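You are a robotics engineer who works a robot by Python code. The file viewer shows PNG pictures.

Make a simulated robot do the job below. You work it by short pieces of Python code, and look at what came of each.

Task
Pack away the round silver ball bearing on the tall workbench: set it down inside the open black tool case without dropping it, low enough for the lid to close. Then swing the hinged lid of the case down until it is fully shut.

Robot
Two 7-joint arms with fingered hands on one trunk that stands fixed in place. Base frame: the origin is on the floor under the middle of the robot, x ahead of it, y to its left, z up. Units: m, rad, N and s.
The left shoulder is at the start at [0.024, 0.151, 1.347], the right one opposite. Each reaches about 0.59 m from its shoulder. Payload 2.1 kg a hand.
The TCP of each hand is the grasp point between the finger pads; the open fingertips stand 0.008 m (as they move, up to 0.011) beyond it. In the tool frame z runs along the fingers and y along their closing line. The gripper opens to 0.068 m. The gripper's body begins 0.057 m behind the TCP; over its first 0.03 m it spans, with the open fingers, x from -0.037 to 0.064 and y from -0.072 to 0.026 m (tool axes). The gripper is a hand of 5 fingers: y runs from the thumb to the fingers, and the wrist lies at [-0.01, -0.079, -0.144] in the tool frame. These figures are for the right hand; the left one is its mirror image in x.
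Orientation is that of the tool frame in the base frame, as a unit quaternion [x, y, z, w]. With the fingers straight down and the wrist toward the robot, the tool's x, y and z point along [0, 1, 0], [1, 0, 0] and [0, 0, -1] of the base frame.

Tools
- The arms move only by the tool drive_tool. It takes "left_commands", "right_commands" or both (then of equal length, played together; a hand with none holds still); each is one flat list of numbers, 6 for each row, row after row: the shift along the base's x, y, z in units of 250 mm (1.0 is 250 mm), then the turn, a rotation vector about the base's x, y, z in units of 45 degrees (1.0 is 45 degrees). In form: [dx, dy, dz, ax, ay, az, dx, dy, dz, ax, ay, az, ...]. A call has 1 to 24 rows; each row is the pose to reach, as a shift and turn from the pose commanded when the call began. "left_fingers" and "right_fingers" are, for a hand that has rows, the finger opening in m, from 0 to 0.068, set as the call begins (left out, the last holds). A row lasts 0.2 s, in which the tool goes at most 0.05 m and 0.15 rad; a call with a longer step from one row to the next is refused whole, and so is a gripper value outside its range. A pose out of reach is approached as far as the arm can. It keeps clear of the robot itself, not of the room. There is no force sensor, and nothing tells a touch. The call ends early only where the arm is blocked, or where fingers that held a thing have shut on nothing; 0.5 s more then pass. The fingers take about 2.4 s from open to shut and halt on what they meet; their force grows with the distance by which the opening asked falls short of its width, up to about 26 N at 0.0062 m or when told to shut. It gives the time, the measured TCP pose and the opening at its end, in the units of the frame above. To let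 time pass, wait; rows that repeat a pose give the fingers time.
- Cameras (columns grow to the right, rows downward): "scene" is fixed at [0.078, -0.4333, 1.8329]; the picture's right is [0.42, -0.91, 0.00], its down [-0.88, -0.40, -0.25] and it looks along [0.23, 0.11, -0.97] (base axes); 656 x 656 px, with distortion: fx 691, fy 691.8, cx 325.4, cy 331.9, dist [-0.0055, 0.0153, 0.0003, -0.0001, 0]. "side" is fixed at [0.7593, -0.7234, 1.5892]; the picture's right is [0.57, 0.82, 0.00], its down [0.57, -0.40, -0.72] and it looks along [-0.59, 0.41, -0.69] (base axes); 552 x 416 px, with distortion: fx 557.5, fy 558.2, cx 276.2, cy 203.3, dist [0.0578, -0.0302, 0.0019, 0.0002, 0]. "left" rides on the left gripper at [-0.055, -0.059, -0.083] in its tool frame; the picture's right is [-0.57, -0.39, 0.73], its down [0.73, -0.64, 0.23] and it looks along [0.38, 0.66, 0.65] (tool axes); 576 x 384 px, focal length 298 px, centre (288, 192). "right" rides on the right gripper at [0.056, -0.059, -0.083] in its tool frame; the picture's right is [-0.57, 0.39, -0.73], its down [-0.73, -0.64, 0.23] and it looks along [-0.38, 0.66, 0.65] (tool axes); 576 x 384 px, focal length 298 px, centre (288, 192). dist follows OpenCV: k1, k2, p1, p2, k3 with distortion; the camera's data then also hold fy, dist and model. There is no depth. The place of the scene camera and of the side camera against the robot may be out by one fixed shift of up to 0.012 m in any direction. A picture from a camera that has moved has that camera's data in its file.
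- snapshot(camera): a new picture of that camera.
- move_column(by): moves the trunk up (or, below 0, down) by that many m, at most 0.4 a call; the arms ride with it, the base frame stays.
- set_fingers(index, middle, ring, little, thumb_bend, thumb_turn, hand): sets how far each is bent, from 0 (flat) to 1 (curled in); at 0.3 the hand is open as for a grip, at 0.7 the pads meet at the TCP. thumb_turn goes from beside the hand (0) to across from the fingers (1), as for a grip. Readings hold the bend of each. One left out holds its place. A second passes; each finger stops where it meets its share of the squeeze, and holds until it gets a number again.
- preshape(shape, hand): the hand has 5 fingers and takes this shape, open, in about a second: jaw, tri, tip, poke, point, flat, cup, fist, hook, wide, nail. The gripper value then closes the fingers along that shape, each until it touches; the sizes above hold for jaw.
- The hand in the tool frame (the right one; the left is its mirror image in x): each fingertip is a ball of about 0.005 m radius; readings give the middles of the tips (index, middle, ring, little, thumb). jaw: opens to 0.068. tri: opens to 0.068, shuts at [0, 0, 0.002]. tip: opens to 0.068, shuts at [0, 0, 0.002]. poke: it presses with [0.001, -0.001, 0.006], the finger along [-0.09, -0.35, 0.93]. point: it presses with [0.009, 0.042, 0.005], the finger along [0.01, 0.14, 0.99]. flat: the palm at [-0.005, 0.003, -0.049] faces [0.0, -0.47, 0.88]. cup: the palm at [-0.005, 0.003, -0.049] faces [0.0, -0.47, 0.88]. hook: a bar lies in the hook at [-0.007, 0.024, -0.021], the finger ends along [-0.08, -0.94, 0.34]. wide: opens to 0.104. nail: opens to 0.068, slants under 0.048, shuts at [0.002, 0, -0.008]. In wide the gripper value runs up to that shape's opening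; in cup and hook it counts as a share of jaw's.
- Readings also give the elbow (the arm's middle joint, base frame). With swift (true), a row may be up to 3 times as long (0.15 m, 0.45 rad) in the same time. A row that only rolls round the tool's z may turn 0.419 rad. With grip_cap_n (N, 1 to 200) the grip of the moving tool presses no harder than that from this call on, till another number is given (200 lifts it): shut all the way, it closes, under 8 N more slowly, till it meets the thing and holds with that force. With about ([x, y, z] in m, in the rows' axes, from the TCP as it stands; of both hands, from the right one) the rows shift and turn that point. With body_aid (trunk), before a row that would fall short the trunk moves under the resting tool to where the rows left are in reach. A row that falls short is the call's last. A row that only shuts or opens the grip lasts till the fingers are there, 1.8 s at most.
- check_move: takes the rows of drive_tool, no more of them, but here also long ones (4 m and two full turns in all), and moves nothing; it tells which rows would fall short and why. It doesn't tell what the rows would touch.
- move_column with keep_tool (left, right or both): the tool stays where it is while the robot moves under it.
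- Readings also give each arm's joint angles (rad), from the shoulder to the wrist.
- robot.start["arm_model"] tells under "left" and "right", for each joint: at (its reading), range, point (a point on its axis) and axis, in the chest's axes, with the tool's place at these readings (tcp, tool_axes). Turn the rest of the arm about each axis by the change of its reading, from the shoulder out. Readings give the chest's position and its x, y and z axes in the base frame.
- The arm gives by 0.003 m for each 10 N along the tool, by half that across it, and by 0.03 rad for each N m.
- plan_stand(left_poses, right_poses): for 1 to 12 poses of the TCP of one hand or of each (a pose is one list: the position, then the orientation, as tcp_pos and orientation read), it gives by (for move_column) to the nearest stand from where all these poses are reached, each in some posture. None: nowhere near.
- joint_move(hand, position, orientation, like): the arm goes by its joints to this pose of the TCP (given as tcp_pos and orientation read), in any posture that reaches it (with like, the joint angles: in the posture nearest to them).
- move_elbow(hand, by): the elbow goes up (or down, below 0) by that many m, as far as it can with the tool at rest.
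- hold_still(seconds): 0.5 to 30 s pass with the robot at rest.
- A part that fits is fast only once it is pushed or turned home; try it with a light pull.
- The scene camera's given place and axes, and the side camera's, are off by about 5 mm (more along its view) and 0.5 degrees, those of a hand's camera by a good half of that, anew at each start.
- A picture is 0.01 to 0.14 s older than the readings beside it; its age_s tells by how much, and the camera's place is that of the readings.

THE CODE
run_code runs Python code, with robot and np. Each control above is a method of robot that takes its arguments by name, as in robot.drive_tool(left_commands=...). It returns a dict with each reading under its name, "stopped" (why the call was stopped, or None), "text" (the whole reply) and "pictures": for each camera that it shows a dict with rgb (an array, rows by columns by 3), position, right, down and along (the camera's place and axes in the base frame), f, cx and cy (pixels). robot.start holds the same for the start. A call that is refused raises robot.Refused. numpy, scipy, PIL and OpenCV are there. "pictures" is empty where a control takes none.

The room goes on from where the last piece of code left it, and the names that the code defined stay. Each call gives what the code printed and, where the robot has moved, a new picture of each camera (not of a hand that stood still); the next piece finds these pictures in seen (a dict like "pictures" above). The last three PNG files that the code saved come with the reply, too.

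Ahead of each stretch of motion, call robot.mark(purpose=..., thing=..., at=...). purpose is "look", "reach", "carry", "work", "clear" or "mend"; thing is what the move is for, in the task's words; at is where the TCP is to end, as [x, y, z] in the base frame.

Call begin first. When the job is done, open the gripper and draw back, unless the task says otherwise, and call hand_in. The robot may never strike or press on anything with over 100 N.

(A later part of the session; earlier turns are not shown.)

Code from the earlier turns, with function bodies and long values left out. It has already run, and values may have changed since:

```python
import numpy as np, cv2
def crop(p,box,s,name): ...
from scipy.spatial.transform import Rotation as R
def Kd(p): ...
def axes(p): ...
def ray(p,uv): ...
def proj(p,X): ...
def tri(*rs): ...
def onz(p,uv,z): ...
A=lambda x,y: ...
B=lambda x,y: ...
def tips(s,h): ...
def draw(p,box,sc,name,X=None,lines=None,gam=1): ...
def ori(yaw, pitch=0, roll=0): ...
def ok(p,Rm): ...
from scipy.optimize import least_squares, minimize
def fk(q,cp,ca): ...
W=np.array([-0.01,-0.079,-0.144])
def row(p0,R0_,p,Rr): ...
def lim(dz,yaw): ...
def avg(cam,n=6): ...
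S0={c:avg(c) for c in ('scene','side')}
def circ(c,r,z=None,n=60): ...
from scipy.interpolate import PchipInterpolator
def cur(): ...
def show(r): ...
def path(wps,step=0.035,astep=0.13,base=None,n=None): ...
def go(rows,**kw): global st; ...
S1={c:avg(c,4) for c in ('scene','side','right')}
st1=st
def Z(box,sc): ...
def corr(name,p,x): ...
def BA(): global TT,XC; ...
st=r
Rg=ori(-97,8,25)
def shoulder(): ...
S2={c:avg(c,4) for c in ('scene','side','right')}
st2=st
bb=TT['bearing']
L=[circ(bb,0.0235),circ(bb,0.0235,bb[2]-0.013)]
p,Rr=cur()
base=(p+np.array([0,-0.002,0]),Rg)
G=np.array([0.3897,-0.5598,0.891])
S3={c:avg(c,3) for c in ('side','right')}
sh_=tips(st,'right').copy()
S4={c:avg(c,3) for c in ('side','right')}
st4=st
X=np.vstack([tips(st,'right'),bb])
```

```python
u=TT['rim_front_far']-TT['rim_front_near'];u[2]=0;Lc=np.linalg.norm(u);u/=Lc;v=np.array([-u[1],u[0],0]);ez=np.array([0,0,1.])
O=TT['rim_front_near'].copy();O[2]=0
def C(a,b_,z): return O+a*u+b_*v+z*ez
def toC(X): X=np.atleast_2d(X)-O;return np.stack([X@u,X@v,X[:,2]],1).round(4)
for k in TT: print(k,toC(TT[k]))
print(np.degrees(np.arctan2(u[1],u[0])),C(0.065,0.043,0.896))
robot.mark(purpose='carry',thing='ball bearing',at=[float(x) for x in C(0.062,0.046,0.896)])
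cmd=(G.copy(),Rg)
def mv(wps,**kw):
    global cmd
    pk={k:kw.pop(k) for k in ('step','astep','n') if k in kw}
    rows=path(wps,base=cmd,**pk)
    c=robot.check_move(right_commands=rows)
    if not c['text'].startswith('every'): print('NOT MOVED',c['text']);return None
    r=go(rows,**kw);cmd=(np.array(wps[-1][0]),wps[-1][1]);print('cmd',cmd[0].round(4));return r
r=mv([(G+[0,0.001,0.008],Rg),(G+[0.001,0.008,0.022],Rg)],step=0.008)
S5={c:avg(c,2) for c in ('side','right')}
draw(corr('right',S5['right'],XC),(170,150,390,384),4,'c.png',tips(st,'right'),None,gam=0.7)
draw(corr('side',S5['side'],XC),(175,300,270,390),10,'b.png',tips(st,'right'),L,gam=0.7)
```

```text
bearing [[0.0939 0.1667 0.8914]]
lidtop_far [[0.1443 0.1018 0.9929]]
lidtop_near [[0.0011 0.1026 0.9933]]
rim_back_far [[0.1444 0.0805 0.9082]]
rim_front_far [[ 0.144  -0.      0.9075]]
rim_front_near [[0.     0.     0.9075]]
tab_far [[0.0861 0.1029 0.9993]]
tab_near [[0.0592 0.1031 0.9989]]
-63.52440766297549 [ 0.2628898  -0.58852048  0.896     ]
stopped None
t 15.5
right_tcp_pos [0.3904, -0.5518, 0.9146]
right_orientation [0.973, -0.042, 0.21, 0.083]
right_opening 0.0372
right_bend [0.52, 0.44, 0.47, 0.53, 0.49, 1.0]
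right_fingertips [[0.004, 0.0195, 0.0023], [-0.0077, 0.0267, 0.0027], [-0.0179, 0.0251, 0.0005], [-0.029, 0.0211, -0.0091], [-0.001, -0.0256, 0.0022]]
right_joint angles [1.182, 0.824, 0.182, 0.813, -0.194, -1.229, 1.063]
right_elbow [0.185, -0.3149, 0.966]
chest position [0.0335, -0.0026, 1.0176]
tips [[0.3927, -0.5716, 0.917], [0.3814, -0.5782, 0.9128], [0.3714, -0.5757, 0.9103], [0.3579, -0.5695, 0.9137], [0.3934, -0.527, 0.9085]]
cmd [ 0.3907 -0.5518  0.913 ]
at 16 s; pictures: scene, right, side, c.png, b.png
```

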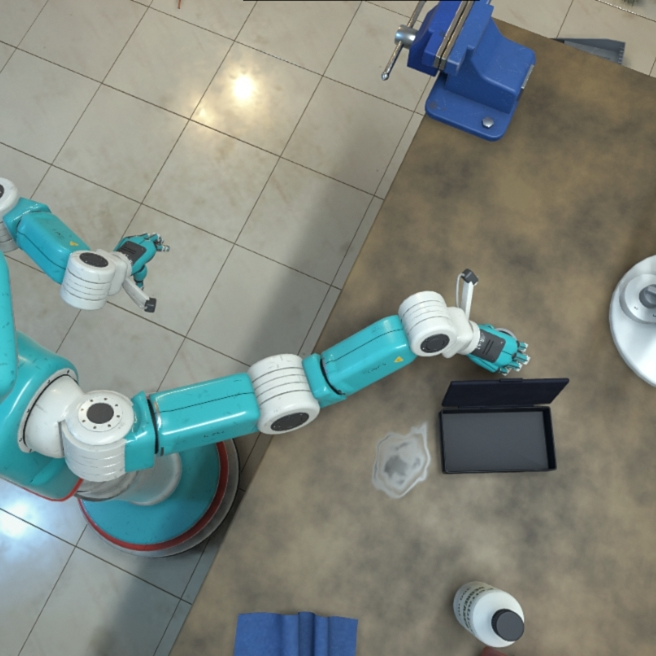

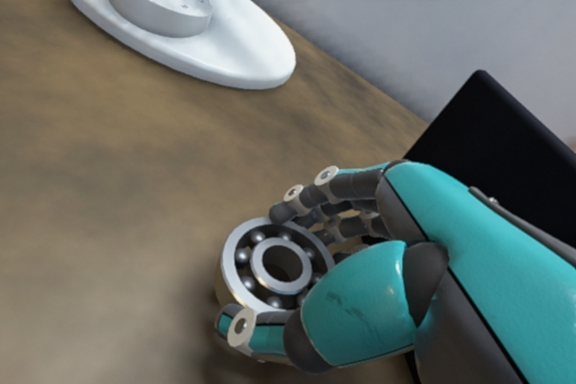

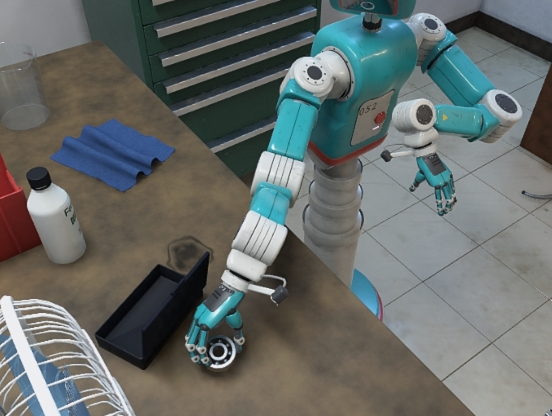

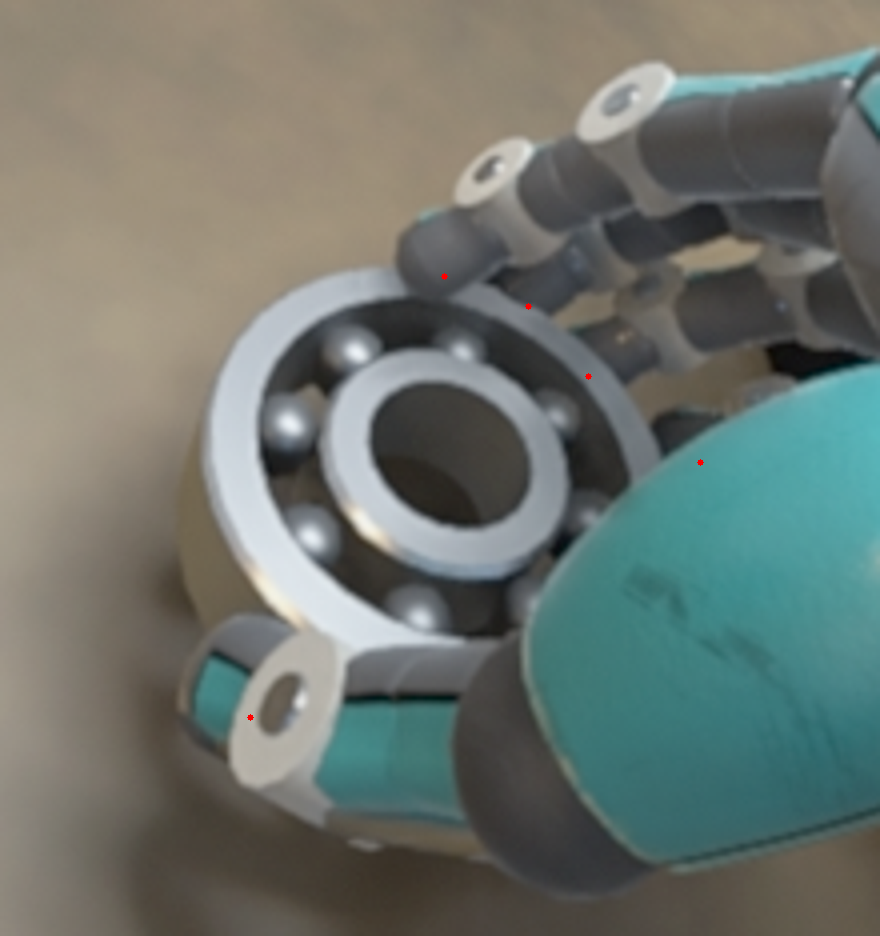

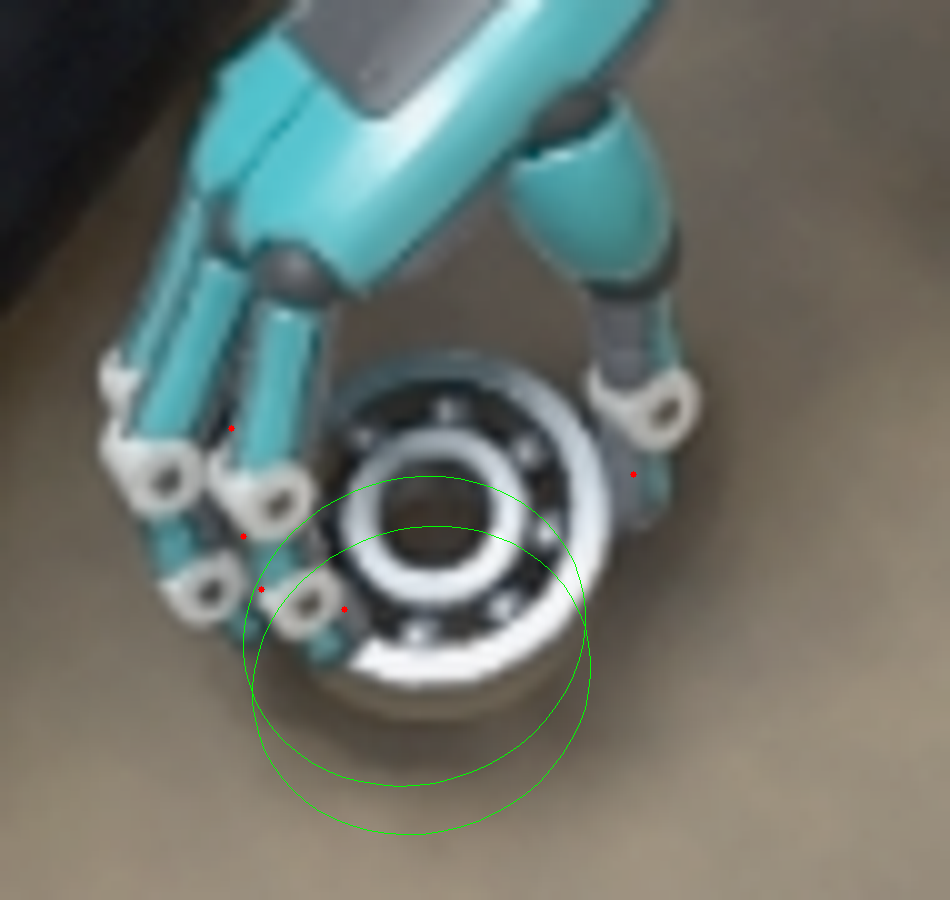

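```python
from scipy.ndimage import map_coordinates, gaussian_filter
# camera in the tool frame (mean over the views)
def cam_tool(pic,s):
    q=corr('right',pic,XC);Rm=R.from_quat(s['right_orientation']).as_matrix()
    return Rm.T@(q['position']-np.array(s['right_tcp_pos'])),Rm.T@axes(q)
st5=st
for S,s_ in ((S1,st1),(S2,st2),(S4,st4),(S5,st5)): print(cam_tool(S['right'],s_)[0].round(4))
ct,ca=cam_tool(S1['right'],st1)
def toolpic(pic):
    q=dict(pic);q['position']=ct;q['right'],q['down'],q['along']=ca.T;return q
def ring(c,n,r,ang):
    e1=np.cross(n,[0,1,0]);e1/=np.linalg.norm(e1);e2=np.cross(n,e1)
    return c+r*(np.outer(np.cos(ang),e1)+np.outer(np.sin(ang),e2))
def fitb(pic,c0,n0,radii,free_r=False,occ=None):
    q=toolpic(pic);g=gaussian_filter(pic['rgb'][...,2].astype(float),0.5)
    ang=np.linspace(0,2*np.pi,120,endpoint=False);sg=[-1,1,-1,1]
    c=c0.copy();n=n0.copy();radii=np.array(radii)
    for it,wd in enumerate((5,4,3,2,2,1.5)):
        E=[]
        for k,r in enumerate(radii):
            U=proj(q,ring(c,n,r,ang));U2=proj(q,ring(c,n,r+1e-4,ang));D=U2-U;D/=np.linalg.norm(D,axis=1)[:,None]
            for a,d_ in zip(U,D):
                if occ(a): continue
                ts=np.arange(-wd,wd+.01,.1);pr=map_coordinates(g,[a[1]+ts*d_[1],a[0]+ts*d_[0]],order=3,prefilter=False)
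                gr=np.gradient(pr,.1)*sg[k];j=gr.argmax()
                if gr[j]>10 and 0<j<len(ts)-1: E.append((k,ray(q,a+ts[j]*d_)[1]))
        ks=np.array([e[0] for e in E]);V=np.array([e[1] for e in E])
        def res(x):
            nn=np.array([x[3],x[4],-1.]);nn/=np.linalg.norm(nn)
            Xp=ct+V*(((x[:3]-ct)@nn)/(V@nn))[:,None]
            rr=np.r_[radii[0],x[5:8]] if free_r else radii
            return (np.linalg.norm(Xp-x[:3],axis=1)-rr[ks])*1000
        x=least_squares(res,np.r_[c,-n[0]/n[2],-n[1]/n[2],radii[1:]],loss='soft_l1',f_scale=0.15).x
        c=x[:3];n=np.array([x[3],x[4],-1.]);n/=np.linalg.norm(n)
        if free_r: radii=np.r_[radii[0],x[5:8]]
    return c,n,radii,len(E),np.std(res(x))
def occ(a):
    x,y=(a[0]-170)*4,(a[1]-150)*4
    return y>595 or (x>500 and y>1130-1.08*x) or (385<x<530 and y<315)
R4=R.from_quat(st4['right_orientation']);n0=R4.inv().apply(ez)
zz=Z((170,150),4)
o,vv=ray(toolpic(S4['right']),zz(452,460));c0=o+vv*0.116
c4,n4,rad,ne,sd=fitb(S4['right'],c0,n0,[0.0232,0.0187,0.0123,0.0082],True,occ);print(c4.round(4),n4.round(3),R4.apply(n4).round(3),rad.round(4),ne,sd,(R4.apply(c4)+st4['right_tcp_pos']).round(4))
o,vv=ray(toolpic(S5['right']),zz(452,455));c0=o+vv*0.116
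n0b=R4.inv().apply([0.2,-0.08,0.97]);n0b/=np.linalg.norm(n0b)
c5,n5,_,ne,sd=fitb(S5['right'],c0,n0b,rad,False,occ);print(c5.round(4),n5.round(3),R4.apply(n5).round(3),ne,sd)
def rel(s_,c,n):
    d=np.array(s_['right_fingertips'])-c;h=d@n;print(' tip height over top face',(h*1000).round(1),'radial',(np.linalg.norm(d-np.outer(h,n),axis=1)*1000).round(1))
rel(st4,c4,n4);rel(st5,c5,n5)
ang=np.linspace(0,2*np.pi,60)
for nm,S,c_,n_,s_ in (('a.png',S4,c4,n4,st4),('b.png',S5,c5,n5,st5)):
    draw(toolpic(S['right']),(190,170,370,370),5,nm,np.array(s_['right_fingertips']),[ring(c_,n_,r_,ang) for r_ in rad]+[ring(c_-0.013*n_,n_,rad[0],ang)],gam=0.7)
```

```text
[ 0.0565 -0.0555 -0.0842]
[ 0.0562 -0.0533 -0.082 ]
[ 0.0548 -0.0533 -0.0829]
[ 0.0564 -0.0536 -0.0817]
[-0.0051  0.0015 -0.003 ] [ 0.407  0.13  -0.904] [-0.01   0.015  1.   ] [0.0232 0.0189 0.0123 0.0083] 306 0.24463842676000272 [ 0.3849 -0.5609  0.8929]
[-0.0055  0.0028 -0.0019] [ 0.559  0.161 -0.813] [ 0.161 -0.039  0.986] 307 0.1529053692212868
 tip height over top face [ 1.5 -2.7 -5.4 -1.7 -6.1] radial [24.9 24.5 25.9 31.4 28.3]
 tip height over top face [ 4.7 -1.1 -5.2 -4.3 -5.3] radial [19.2 24.4 25.1 30.3 28.5]
at 16 s; pictures: a.png, b.png
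```

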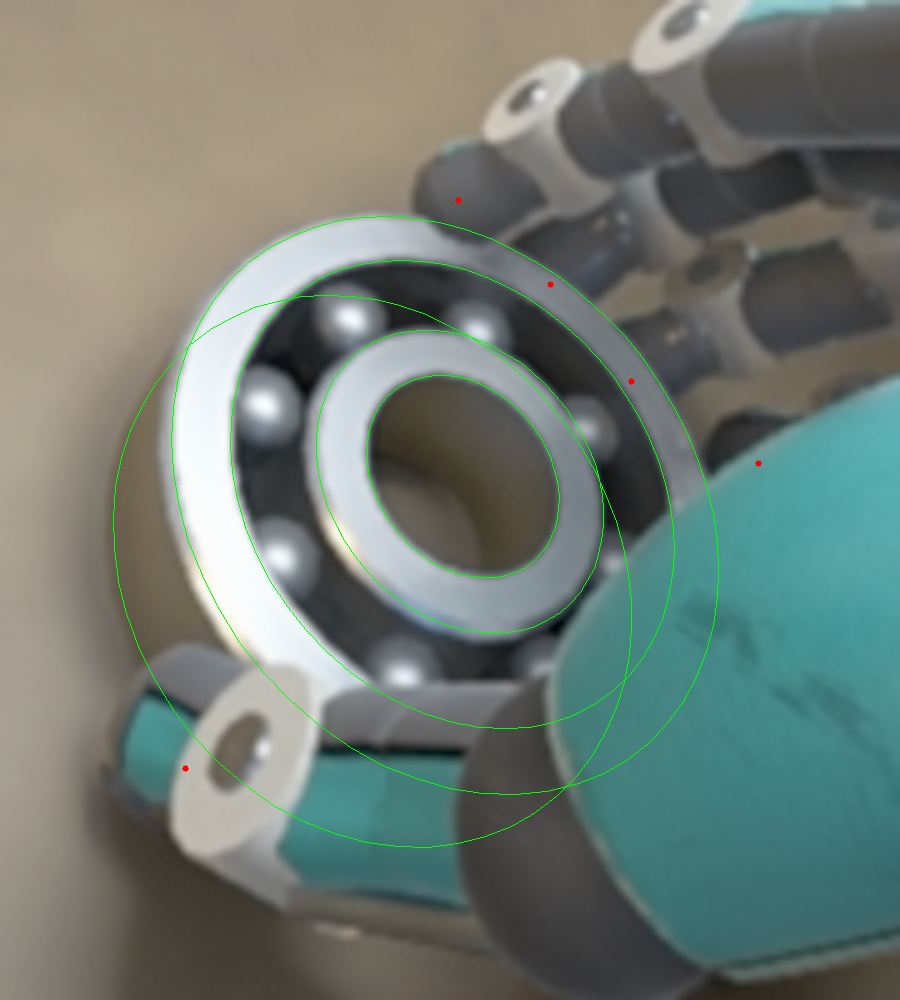

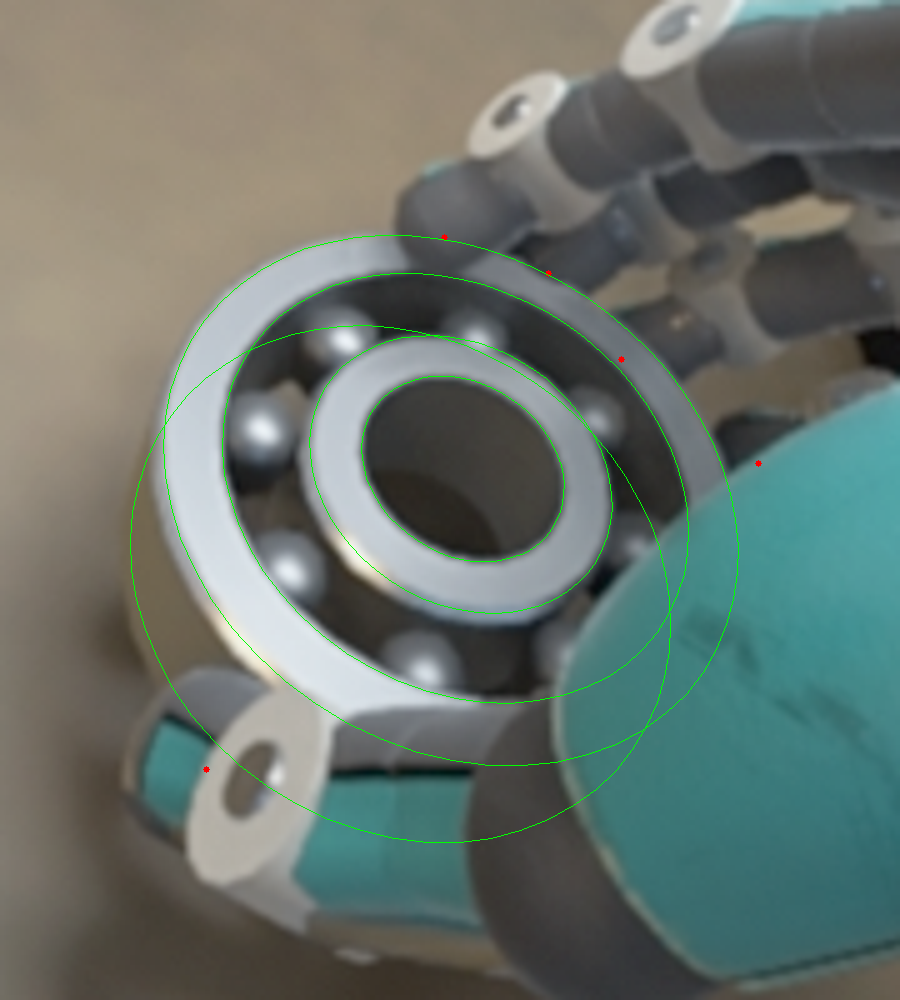

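```python
sc=corr('scene',S0['scene'],XC);sd_=corr('side',S0['side'],XC)
for zf in (0.880,0.883,0.886,0.889):
    print(zf,toC(onz(sd_,B(486,243),zf)),toC(onz(sc,A(735,605),zf)),toC(onz(sc,A(770,950),zf)),toC(onz(sd_,B(155,618),zf)),'outer foot',toC(onz(sd_,B(385,810),zf)),toC(onz(sd_,B(112,668),zf)))
def rect(u0,u1,v0,v1,z): return np.array([C(u0,v0,z),C(u1,v0,z),C(u1,v1,z),C(u0,v1,z),C(u0,v0,z)])
draw(sd_,(85,245,225,380),8,'a.png',None,[rect(0,.144,0,.0805,.908),rect(.002,.142,.002,.0785,.883)],gam=0.5)
draw(sc,(430,365,580,485),8,'b.png',None,[rect(0,.144,0,.0805,.908),rect(.002,.142,.002,.0785,.883)],gam=0.5)
def path(wps,step=0.035,astep=0.13,base=None,n=None,ease=0.5):
    p,Rr=base or cur()
    Ps=np.array([p]+[w[0] for w in wps]);Vs=np.array([np.zeros(3)]+[(w[1]*Rr.inv()).as_rotvec() for w in wps])
    Rl=[Rr]+[w[1] for w in wps]
    c=np.cumsum([0]+[max(np.linalg.norm(Ps[i+1]-Ps[i])/step,(Rl[i+1]*Rl[i].inv()).magnitude()/astep,1e-3) for i in range(len(wps))])
    n=n or int(np.ceil(c[-1]))
    s=np.linspace(0,1,n+1)[1:];ts=c[-1]*(s-ease*np.sin(2*np.pi*s)/(2*np.pi));ts[-1]=c[-1]
    PP=PchipInterpolator(c,Ps)(ts);VV=PchipInterpolator(c,Vs)(ts)
    return [float(x) for a,v_ in zip(PP,VV) for x in list((a-p)/0.25)+list(v_/(np.pi/4))]
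def poses(rows,base):
    a=np.array(rows).reshape(-1,6);return [(base[0]+x[:3]*.25,R.from_rotvec(x[3:]*np.pi/4)*base[1]) for x in a]
Rp=ori(-56,9,31);print('bearing normal at place',Rp.apply(n5).round(3),'centre offset',Rp.apply(c5).round(4))
HP=[(x,0.001) for x in np.vstack([ring(c5,n5,0.0235,ang),ring(c5-0.013*n5,n5,0.0235,ang)])]
HP+=[(np.array(t),0.005) for t in st['right_fingertips']]+[(np.array(t),0.007) for t in ([-.030,.028,-.018],[-.031,.031,-.033],[-.031,.015,-.057],[-.031,-.01,-.075],[-.031,-.035,-.09],[0,-.035,-.012])]
HP+=[(W,0.043),(W+0.045*np.array([0,.6,.8]),0.037),(np.array([.06,-.065,-.09]),0.016)]
HX=np.array([h[0] for h in HP]);HR=np.array([h[1] for h in HP])
lidP=np.array([C(a,0.083+0.021*t,0.91+0.085*t) for a in np.linspace(0,.144,40) for t in np.linspace(0,1.07,25)])
rimP=np.array([C(a,b_,z_) for z_ in (0.909,0.9,0.89) for a in np.linspace(0.002,.142,60) for b_ in (0.002,.0785)]+[C(a,b_,z_) for z_ in (0.909,0.9,0.89) for a in (0.002,.142) for b_ in np.linspace(0,.08,40)])
from scipy.spatial.distance import cdist
def clr(p,Rr,Q,HX=HX,HR=HR):
    d=cdist(p+Rr.apply(HX),Q).min(1)-HR;return round(d.min(),4),int(d.argmin())
wps=[(C(0.066,0.181,0.97),Rg),(C(0.045,0.172,1.028),ori(-92,8,26)),(C(0.035,0.115,1.046),ori(-76,8.5,28)),(C(0.036,0.062,1.028),ori(-62,9,30)),(C(0.048,0.054,0.975),Rp),(C(0.056,0.054,0.935),Rp)]
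rows=path(wps,base=cmd,step=0.021)
for p_,R_ in poses(rows,cmd)+[(C(0.056,0.054,0.915),Rp),(C(0.056,0.054,0.897),Rp)]:
    print(toC(p_)[0],round(np.linalg.norm(p_+R_.apply(W)-shoulder()),3),clr(p_,R_,lidP),clr(p_,R_,rimP))
print(robot.check_move(right_commands=rows+[float(x) for x in row(cmd[0],cmd[1],C(0.056,0.054,0.895),Rp)])['text'])
```

```text
0.88 [[-1.0e-04 -3.0e-04  8.8e-01]] [[0.1439 0.0795 0.88  ]] [[0.143  0.0018 0.88  ]] [[ 0.13   -0.0012  0.88  ]] outer foot [[0.1447 0.0798 0.88  ]] [[ 0.1453 -0.0011  0.88  ]]
0.883 [[0.0017 0.0016 0.883 ]] [[0.1429 0.0791 0.883 ]] [[0.1421 0.0017 0.883 ]] [[1.311e-01 6.000e-04 8.830e-01]] outer foot [[0.1458 0.0813 0.883 ]] [[1.464e-01 8.000e-04 8.830e-01]]
0.886 [[0.0034 0.0034 0.886 ]] [[0.142  0.0787 0.886 ]] [[0.1412 0.0015 0.886 ]] [[0.1323 0.0025 0.886 ]] outer foot [[0.147  0.0828 0.886 ]] [[0.1475 0.0026 0.886 ]]
0.889 [[0.0052 0.0053 0.889 ]] [[0.141  0.0783 0.889 ]] [[0.1402 0.0013 0.889 ]] [[0.1335 0.0043 0.889 ]] outer foot [[0.1481 0.0843 0.889 ]] [[0.1486 0.0045 0.889 ]]
bearing normal at place [0.053 0.03  0.998] centre offset [-0.0031 -0.0056 -0.0008]
[0.085  0.1757 0.9223] 0.407 (np.float64(0.0231), 127) (np.float64(0.0501), 125)
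[0.0804 0.1775 0.9328] 0.404 (np.float64(0.0223), 127) (np.float64(0.0562), 125)
[0.0751 0.1791 0.9455] 0.401 (np.float64(0.0209), 127) (np.float64(0.0647), 125)
[0.069  0.1805 0.9613] 0.398 (np.float64(0.0193), 127) (np.float64(0.0763), 125)
[0.0622 0.1812 0.9813] 0.395 (np.float64(0.018), 126) (np.float64(0.0919), 123)
[0.053  0.1792 1.0072] 0.39 (np.float64(0.0257), 125) (np.float64(0.1108), 96)
[0.045  0.1719 1.0281] 0.385 (np.float64(0.034), 125) (np.float64(0.1239), 96)
[0.0394 0.1488 1.04  ] 0.376 (np.float64(0.0298), 95) (np.float64(0.1253), 96)
[0.0352 0.1167 1.046 ] 0.373 (np.float64(0.0299), 106) (np.float64(0.1244), 101)
[0.033  0.0843 1.0407] 0.377 (np.float64(0.0235), 60) (np.float64(0.1161), 110)
[0.0356 0.0624 1.0288] 0.387 (np.float64(0.0281), 60) (np.float64(0.1033), 118)
[0.0414 0.058  1.0101] 0.395 (np.float64(0.0271), 118) (np.float64(0.0848), 118)
[0.0458 0.0552 0.9873] 0.399 (np.float64(0.0241), 118) (np.float64(0.0624), 118)
[0.049  0.0536 0.9698] 0.4 (np.float64(0.0214), 118) (np.float64(0.0452), 118)
[0.0518 0.0532 0.9562] 0.401 (np.float64(0.0185), 118) (np.float64(0.032), 118)
[0.0541 0.0535 0.945 ] 0.402 (np.float64(0.0156), 118) (np.float64(0.0211), 118)
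[0.056 0.054 0.935] 0.403 (np.float64(0.0127), 118) (np.float64(0.0119), 118)
[0.056 0.054 0.915] 0.402 (np.float64(0.0102), 58) (np.float64(0.0061), 118)
[0.056 0.054 0.897] 0.403 (np.float64(0.0177), 58) (np.float64(0.0065), 126)
every row is in reach
right fingertips at the last pose, as now bent (base frame): [[0.283, -0.589, 0.899], [0.28, -0.601, 0.893], [0.27, -0.606, 0.89], [0.257, -0.61, 0.89], [0.255, -0.555, 0.889]]
at 16 s; pictures: scene, side, a.png, b.png
```

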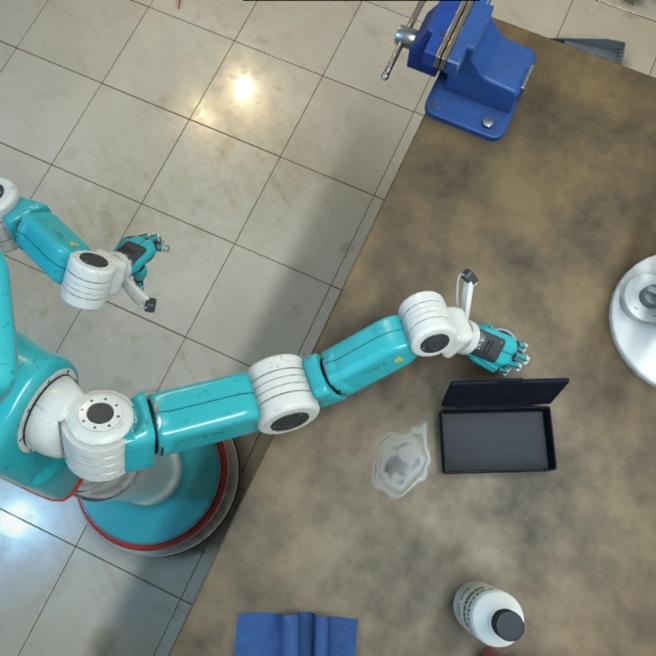

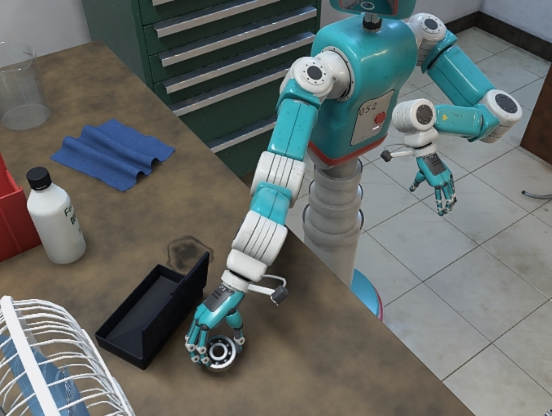

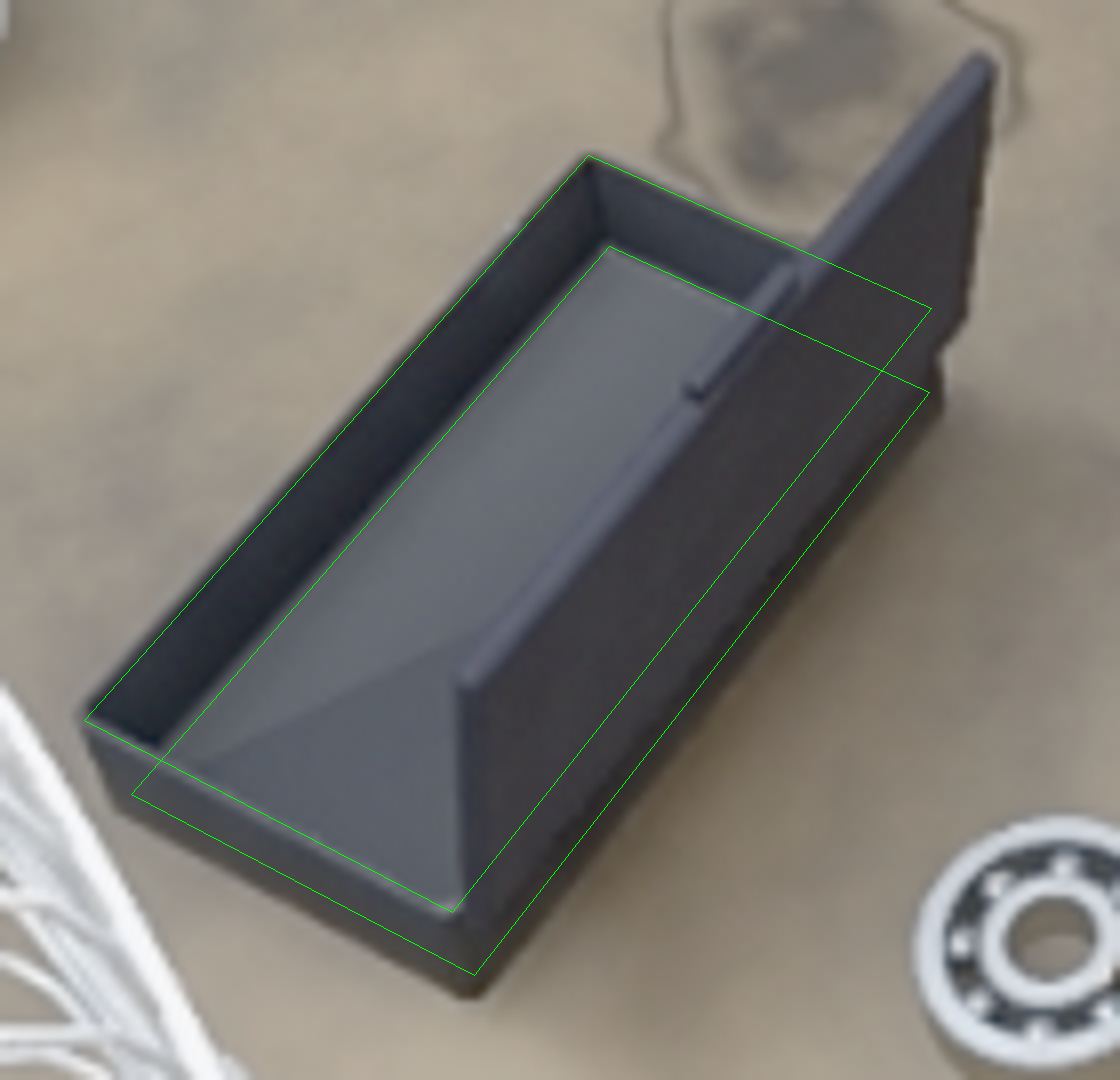

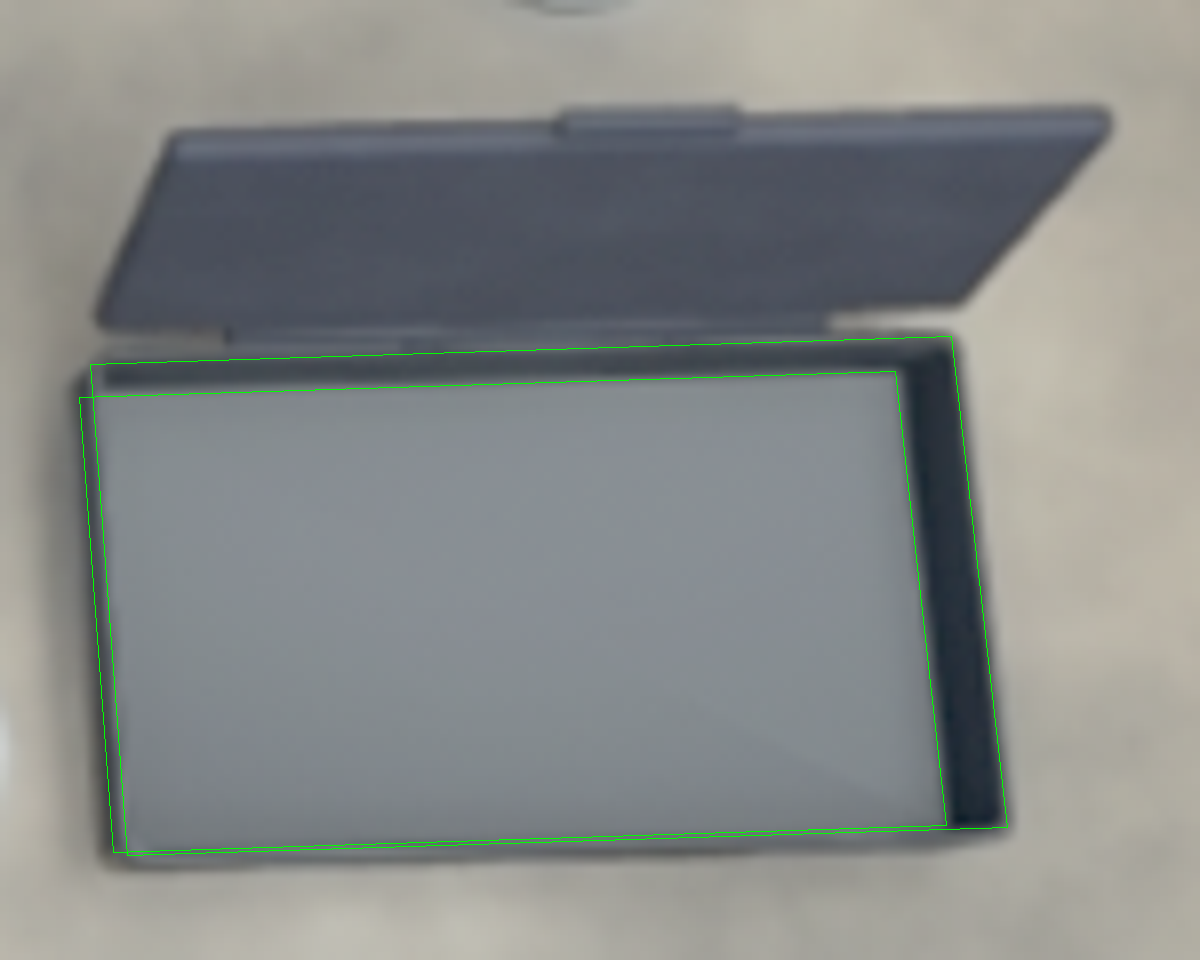

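```python
r=mv(wps,step=0.019)
S6={c:avg(c,3) for c in ('scene','side','right')};st6=st
c6,n6,_,ne,sd=fitb(S6['right'],c5,n5,rad,False,occ);print(c6.round(4),n6.round(3),ne,sd);rel(st,c6,n6)
p,Rr=cur();print(toC(p),toC(p+Rr.apply(c6)),Rr.apply(n6),toC(tips(st,'right')))
LL=[rect(0,.144,0,.0805,.908),rect(.001,.143,.001,.0795,.882),p+Rr.apply(ring(c6,n6,rad[0],ang))]
draw(corr('side',S6['side'],XC),(85,225,225,380),7,'a.png',tips(st,'right'),LL,gam=0.6)
draw(corr('scene',S6['scene'],XC),(420,365,580,505),7,'b.png',tips(st,'right'),LL,gam=0.6)
draw(corr('right',S6['right'],XC),(0,0,576,384),2,'c.png',tips(st,'right'),LL,gam=0.6)
```

```text
stopped None
t 19.7
right_tcp_pos [0.2683, -0.5745, 0.933]
right_orientation [0.911, 0.303, 0.278, -0.006]
right_opening 0.0351
right_bend [0.51, 0.44, 0.48, 0.55, 0.5, 0.99]
right_fingertips [[0.0039, 0.0201, 0.003], [-0.0077, 0.0267, 0.0027], [-0.0176, 0.0237, -0.0004], [-0.0298, 0.0194, -0.0088], [0.0015, -0.0241, 0.0017]]
right_joint angles [0.949, 1.051, 1.07, 0.918, 0.389, -1.513, -0.208]
right_elbow [0.1212, -0.347, 0.9608]
chest position [0.0337, -0.0022, 1.018]
tips [[0.2836, -0.5882, 0.9356], [0.2794, -0.6, 0.931], [0.2696, -0.6036, 0.9281], [0.2549, -0.6083, 0.9283], [0.2568, -0.5537, 0.9285]]
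cmd [ 0.2687 -0.5756  0.935 ]
[-0.0048  0.0027 -0.002 ] [ 0.573  0.189 -0.798] 344 0.18376651759391507
 tip height over top face [ 4.3 -0.9 -4.6 -5.7 -4.4] radial [19.6 24.6 24.2 30.2 27.5]
[[0.0549 0.0541 0.933 ]] [[0.0583 0.0493 0.9327]] [0.08259802 0.0167072  0.99644289] [[0.074  0.0616 0.9356]
 [0.0827 0.0527 0.931 ]
 [0.0815 0.0423 0.9281]
 [0.0791 0.0271 0.9283]
 [0.0311 0.053  0.9285]]
at 20 s; pictures: scene, right, side, a.png, b.png, c.png
```

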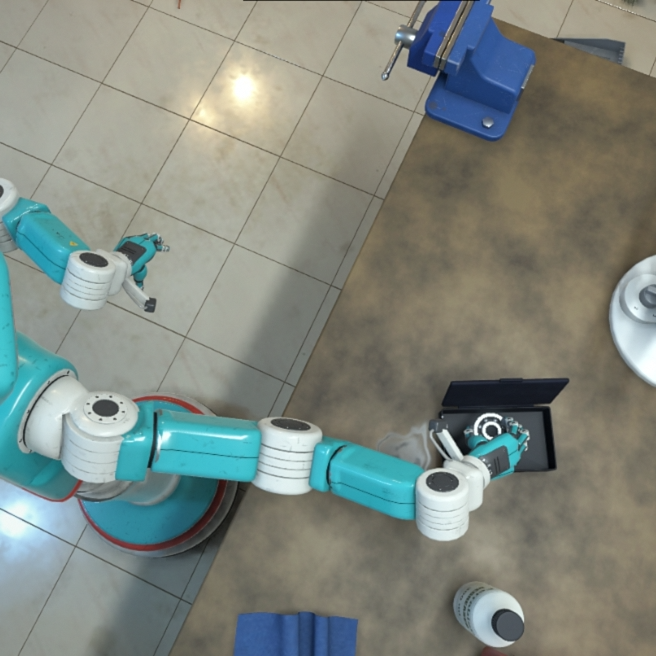

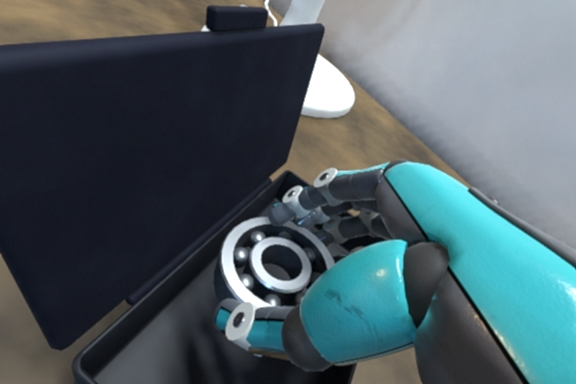

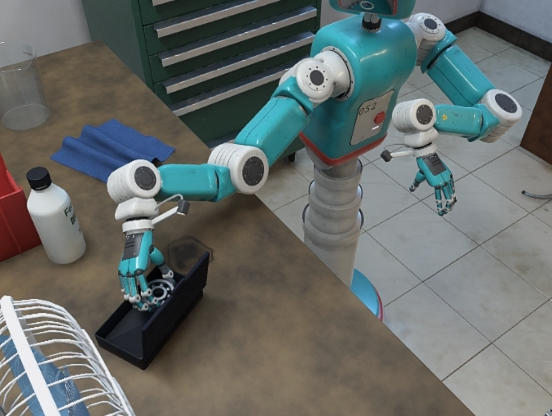

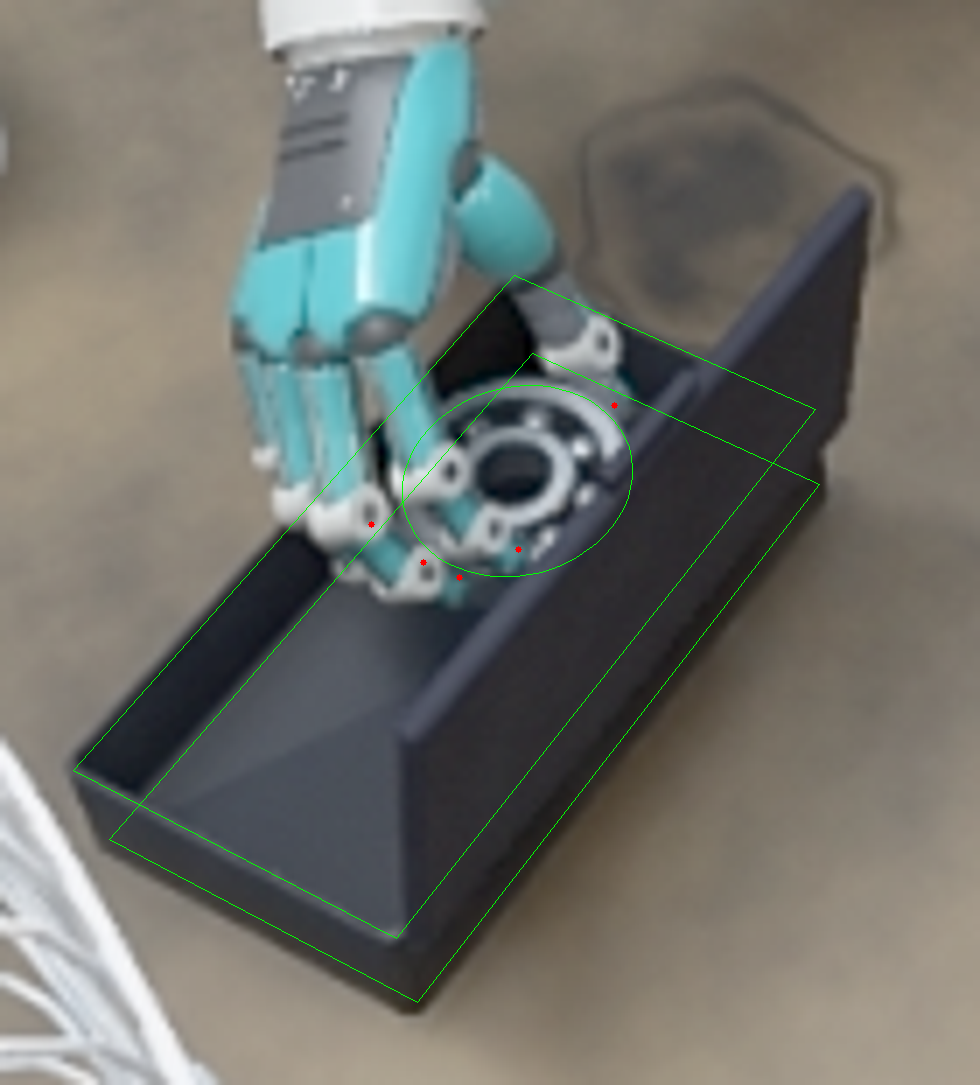

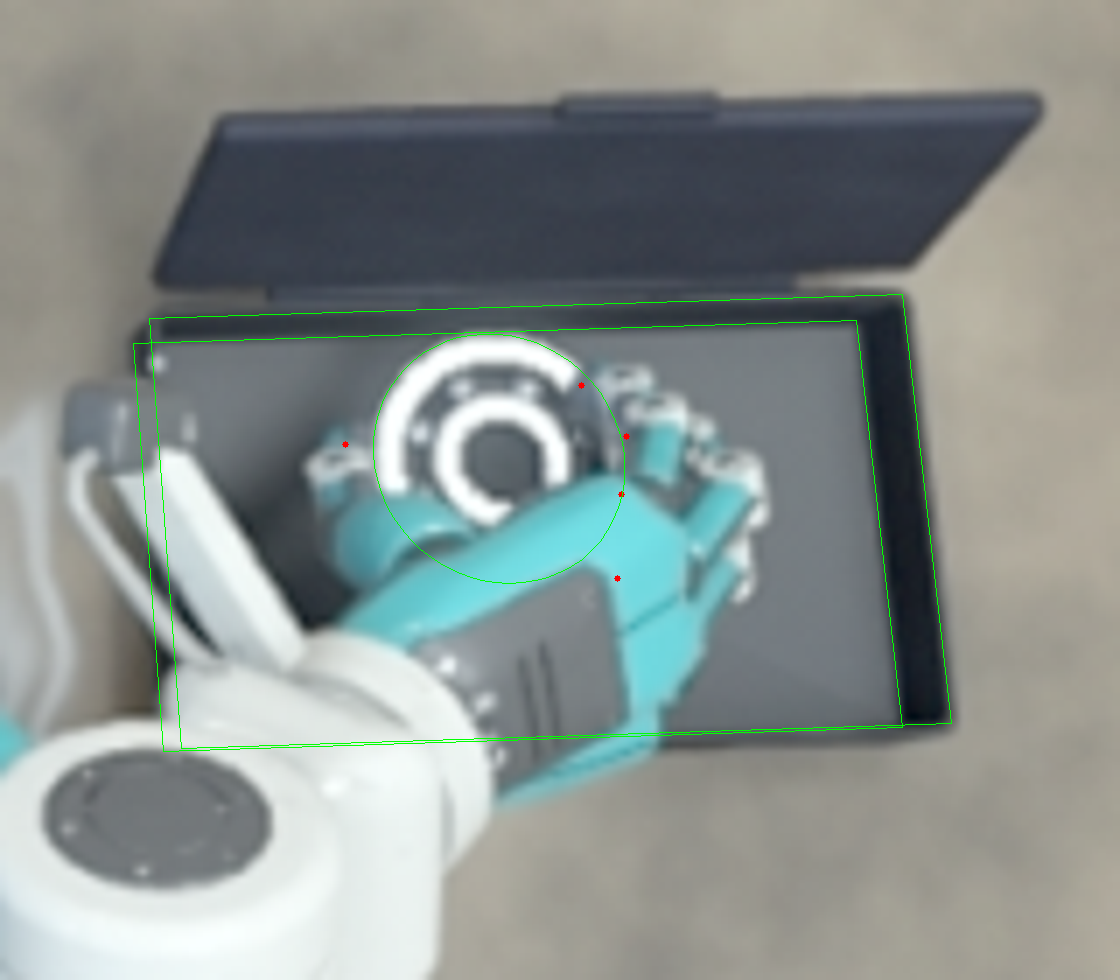

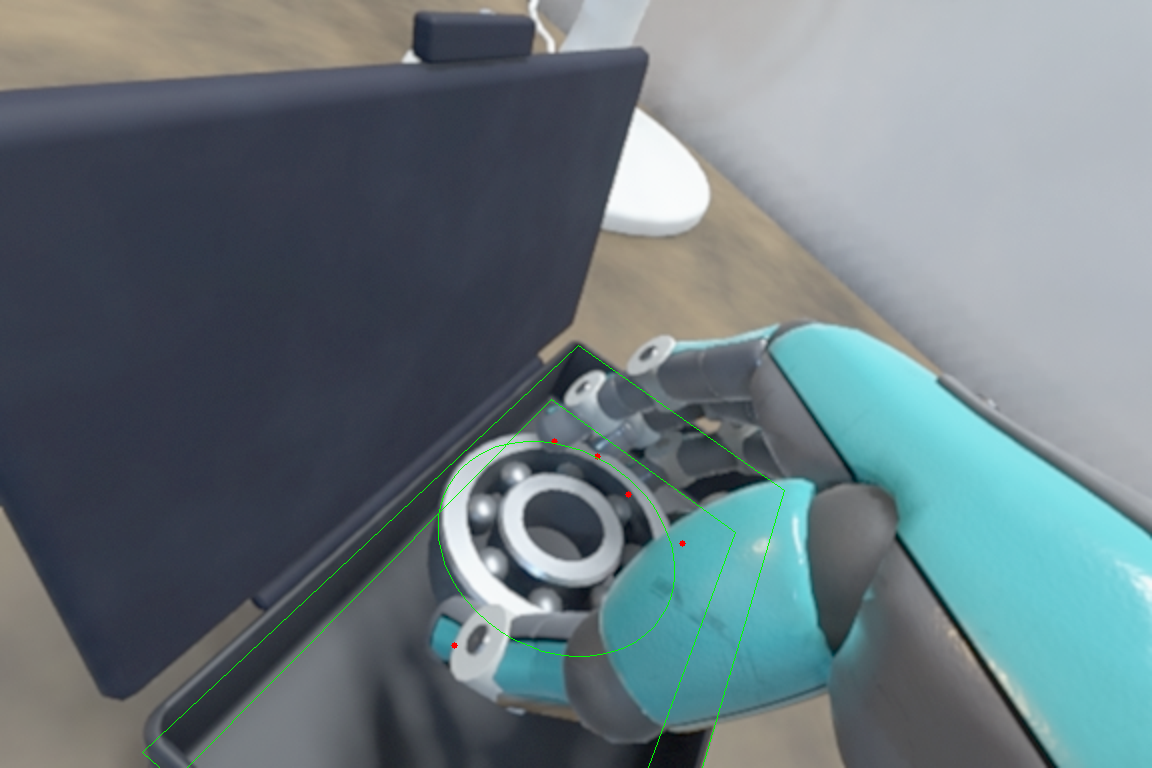

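```python
r=mv([(C(0.061,0.053,0.918),Rp),(C(0.063,0.053,0.904),Rp),(C(0.063,0.053,0.896),Rp)],step=0.0065)
def look(n=3):
    global cB,nB
    S={c:avg(c,n) for c in ('scene','side','right')}
    cB,nB,_,ne,sd=fitb(S['right'],cB,nB,rad,False,occ);print(cB.round(4),nB.round(3),ne,sd);rel(st,cB,nB)
    p,Rr=cur();print(toC(p),toC(p+Rr.apply(cB)),Rr.apply(nB),toC(tips(st,'right')))
    LL=[rect(0,.144,0,.0805,.908),rect(.001,.143,.001,.0795,.882),p+Rr.apply(ring(cB,nB,rad[0],ang))]
    draw(corr('side',S['side'],XC),(85,225,225,380),6,'a.png',tips(st,'right'),LL,gam=0.6)
    draw(corr('scene',S['scene'],XC),(420,365,580,505),6,'b.png',tips(st,'right'),LL,gam=0.6)
    draw(corr('right',S['right'],XC),(0,0,576,384),2,'c.png',tips(st,'right'),LL,gam=0.6)
    return S
cB,nB=c6,n6
S7=look()
```

```text
stopped None
t 21.6
right_tcp_pos [0.27, -0.5829, 0.8962]
right_orientation [0.912, 0.302, 0.278, -0.004]
right_opening 0.0355
right_bend [0.52, 0.44, 0.47, 0.55, 0.49, 1.0]
right_fingertips [[0.0039, 0.0201, 0.003], [-0.0079, 0.0261, 0.0036], [-0.0179, 0.0244, 0.0], [-0.0298, 0.0194, -0.0088], [-0.0003, -0.0243, 0.0024]]
right_joint angles [0.876, 1.03, 1.164, 0.808, 0.398, -1.395, -0.3]
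right_elbow [0.1175, -0.349, 0.954]
chest position [0.0332, -0.0017, 1.018]
tips [[0.2852, -0.5967, 0.8989], [0.281, -0.6079, 0.8933], [0.2716, -0.6127, 0.891], [0.2565, -0.6166, 0.8916], [0.2576, -0.5628, 0.8901]]
cmd [ 0.2709 -0.5823  0.896 ]
[-0.0058  0.0029 -0.0019] [ 0.516  0.168 -0.84 ] 335 0.15984212044059395
 tip height over top face [ 3.7 -1.8 -4.3 -3.8 -5.4] radial [20.  23.9 24.4 29.7 27.5]
[[0.0631 0.0519 0.8962]] [[0.0669 0.0464 0.8954]] [ 0.01096187 -0.00196503  0.99993799] [[0.0822 0.0593 0.8989]
 [0.0905 0.0506 0.8933]
 [0.0905 0.0401 0.891 ]
 [0.0873 0.0248 0.8916]
 [0.0396 0.0497 0.8901]]
at 22 s; pictures: scene, right, side, a.png, b.png, c.png
```

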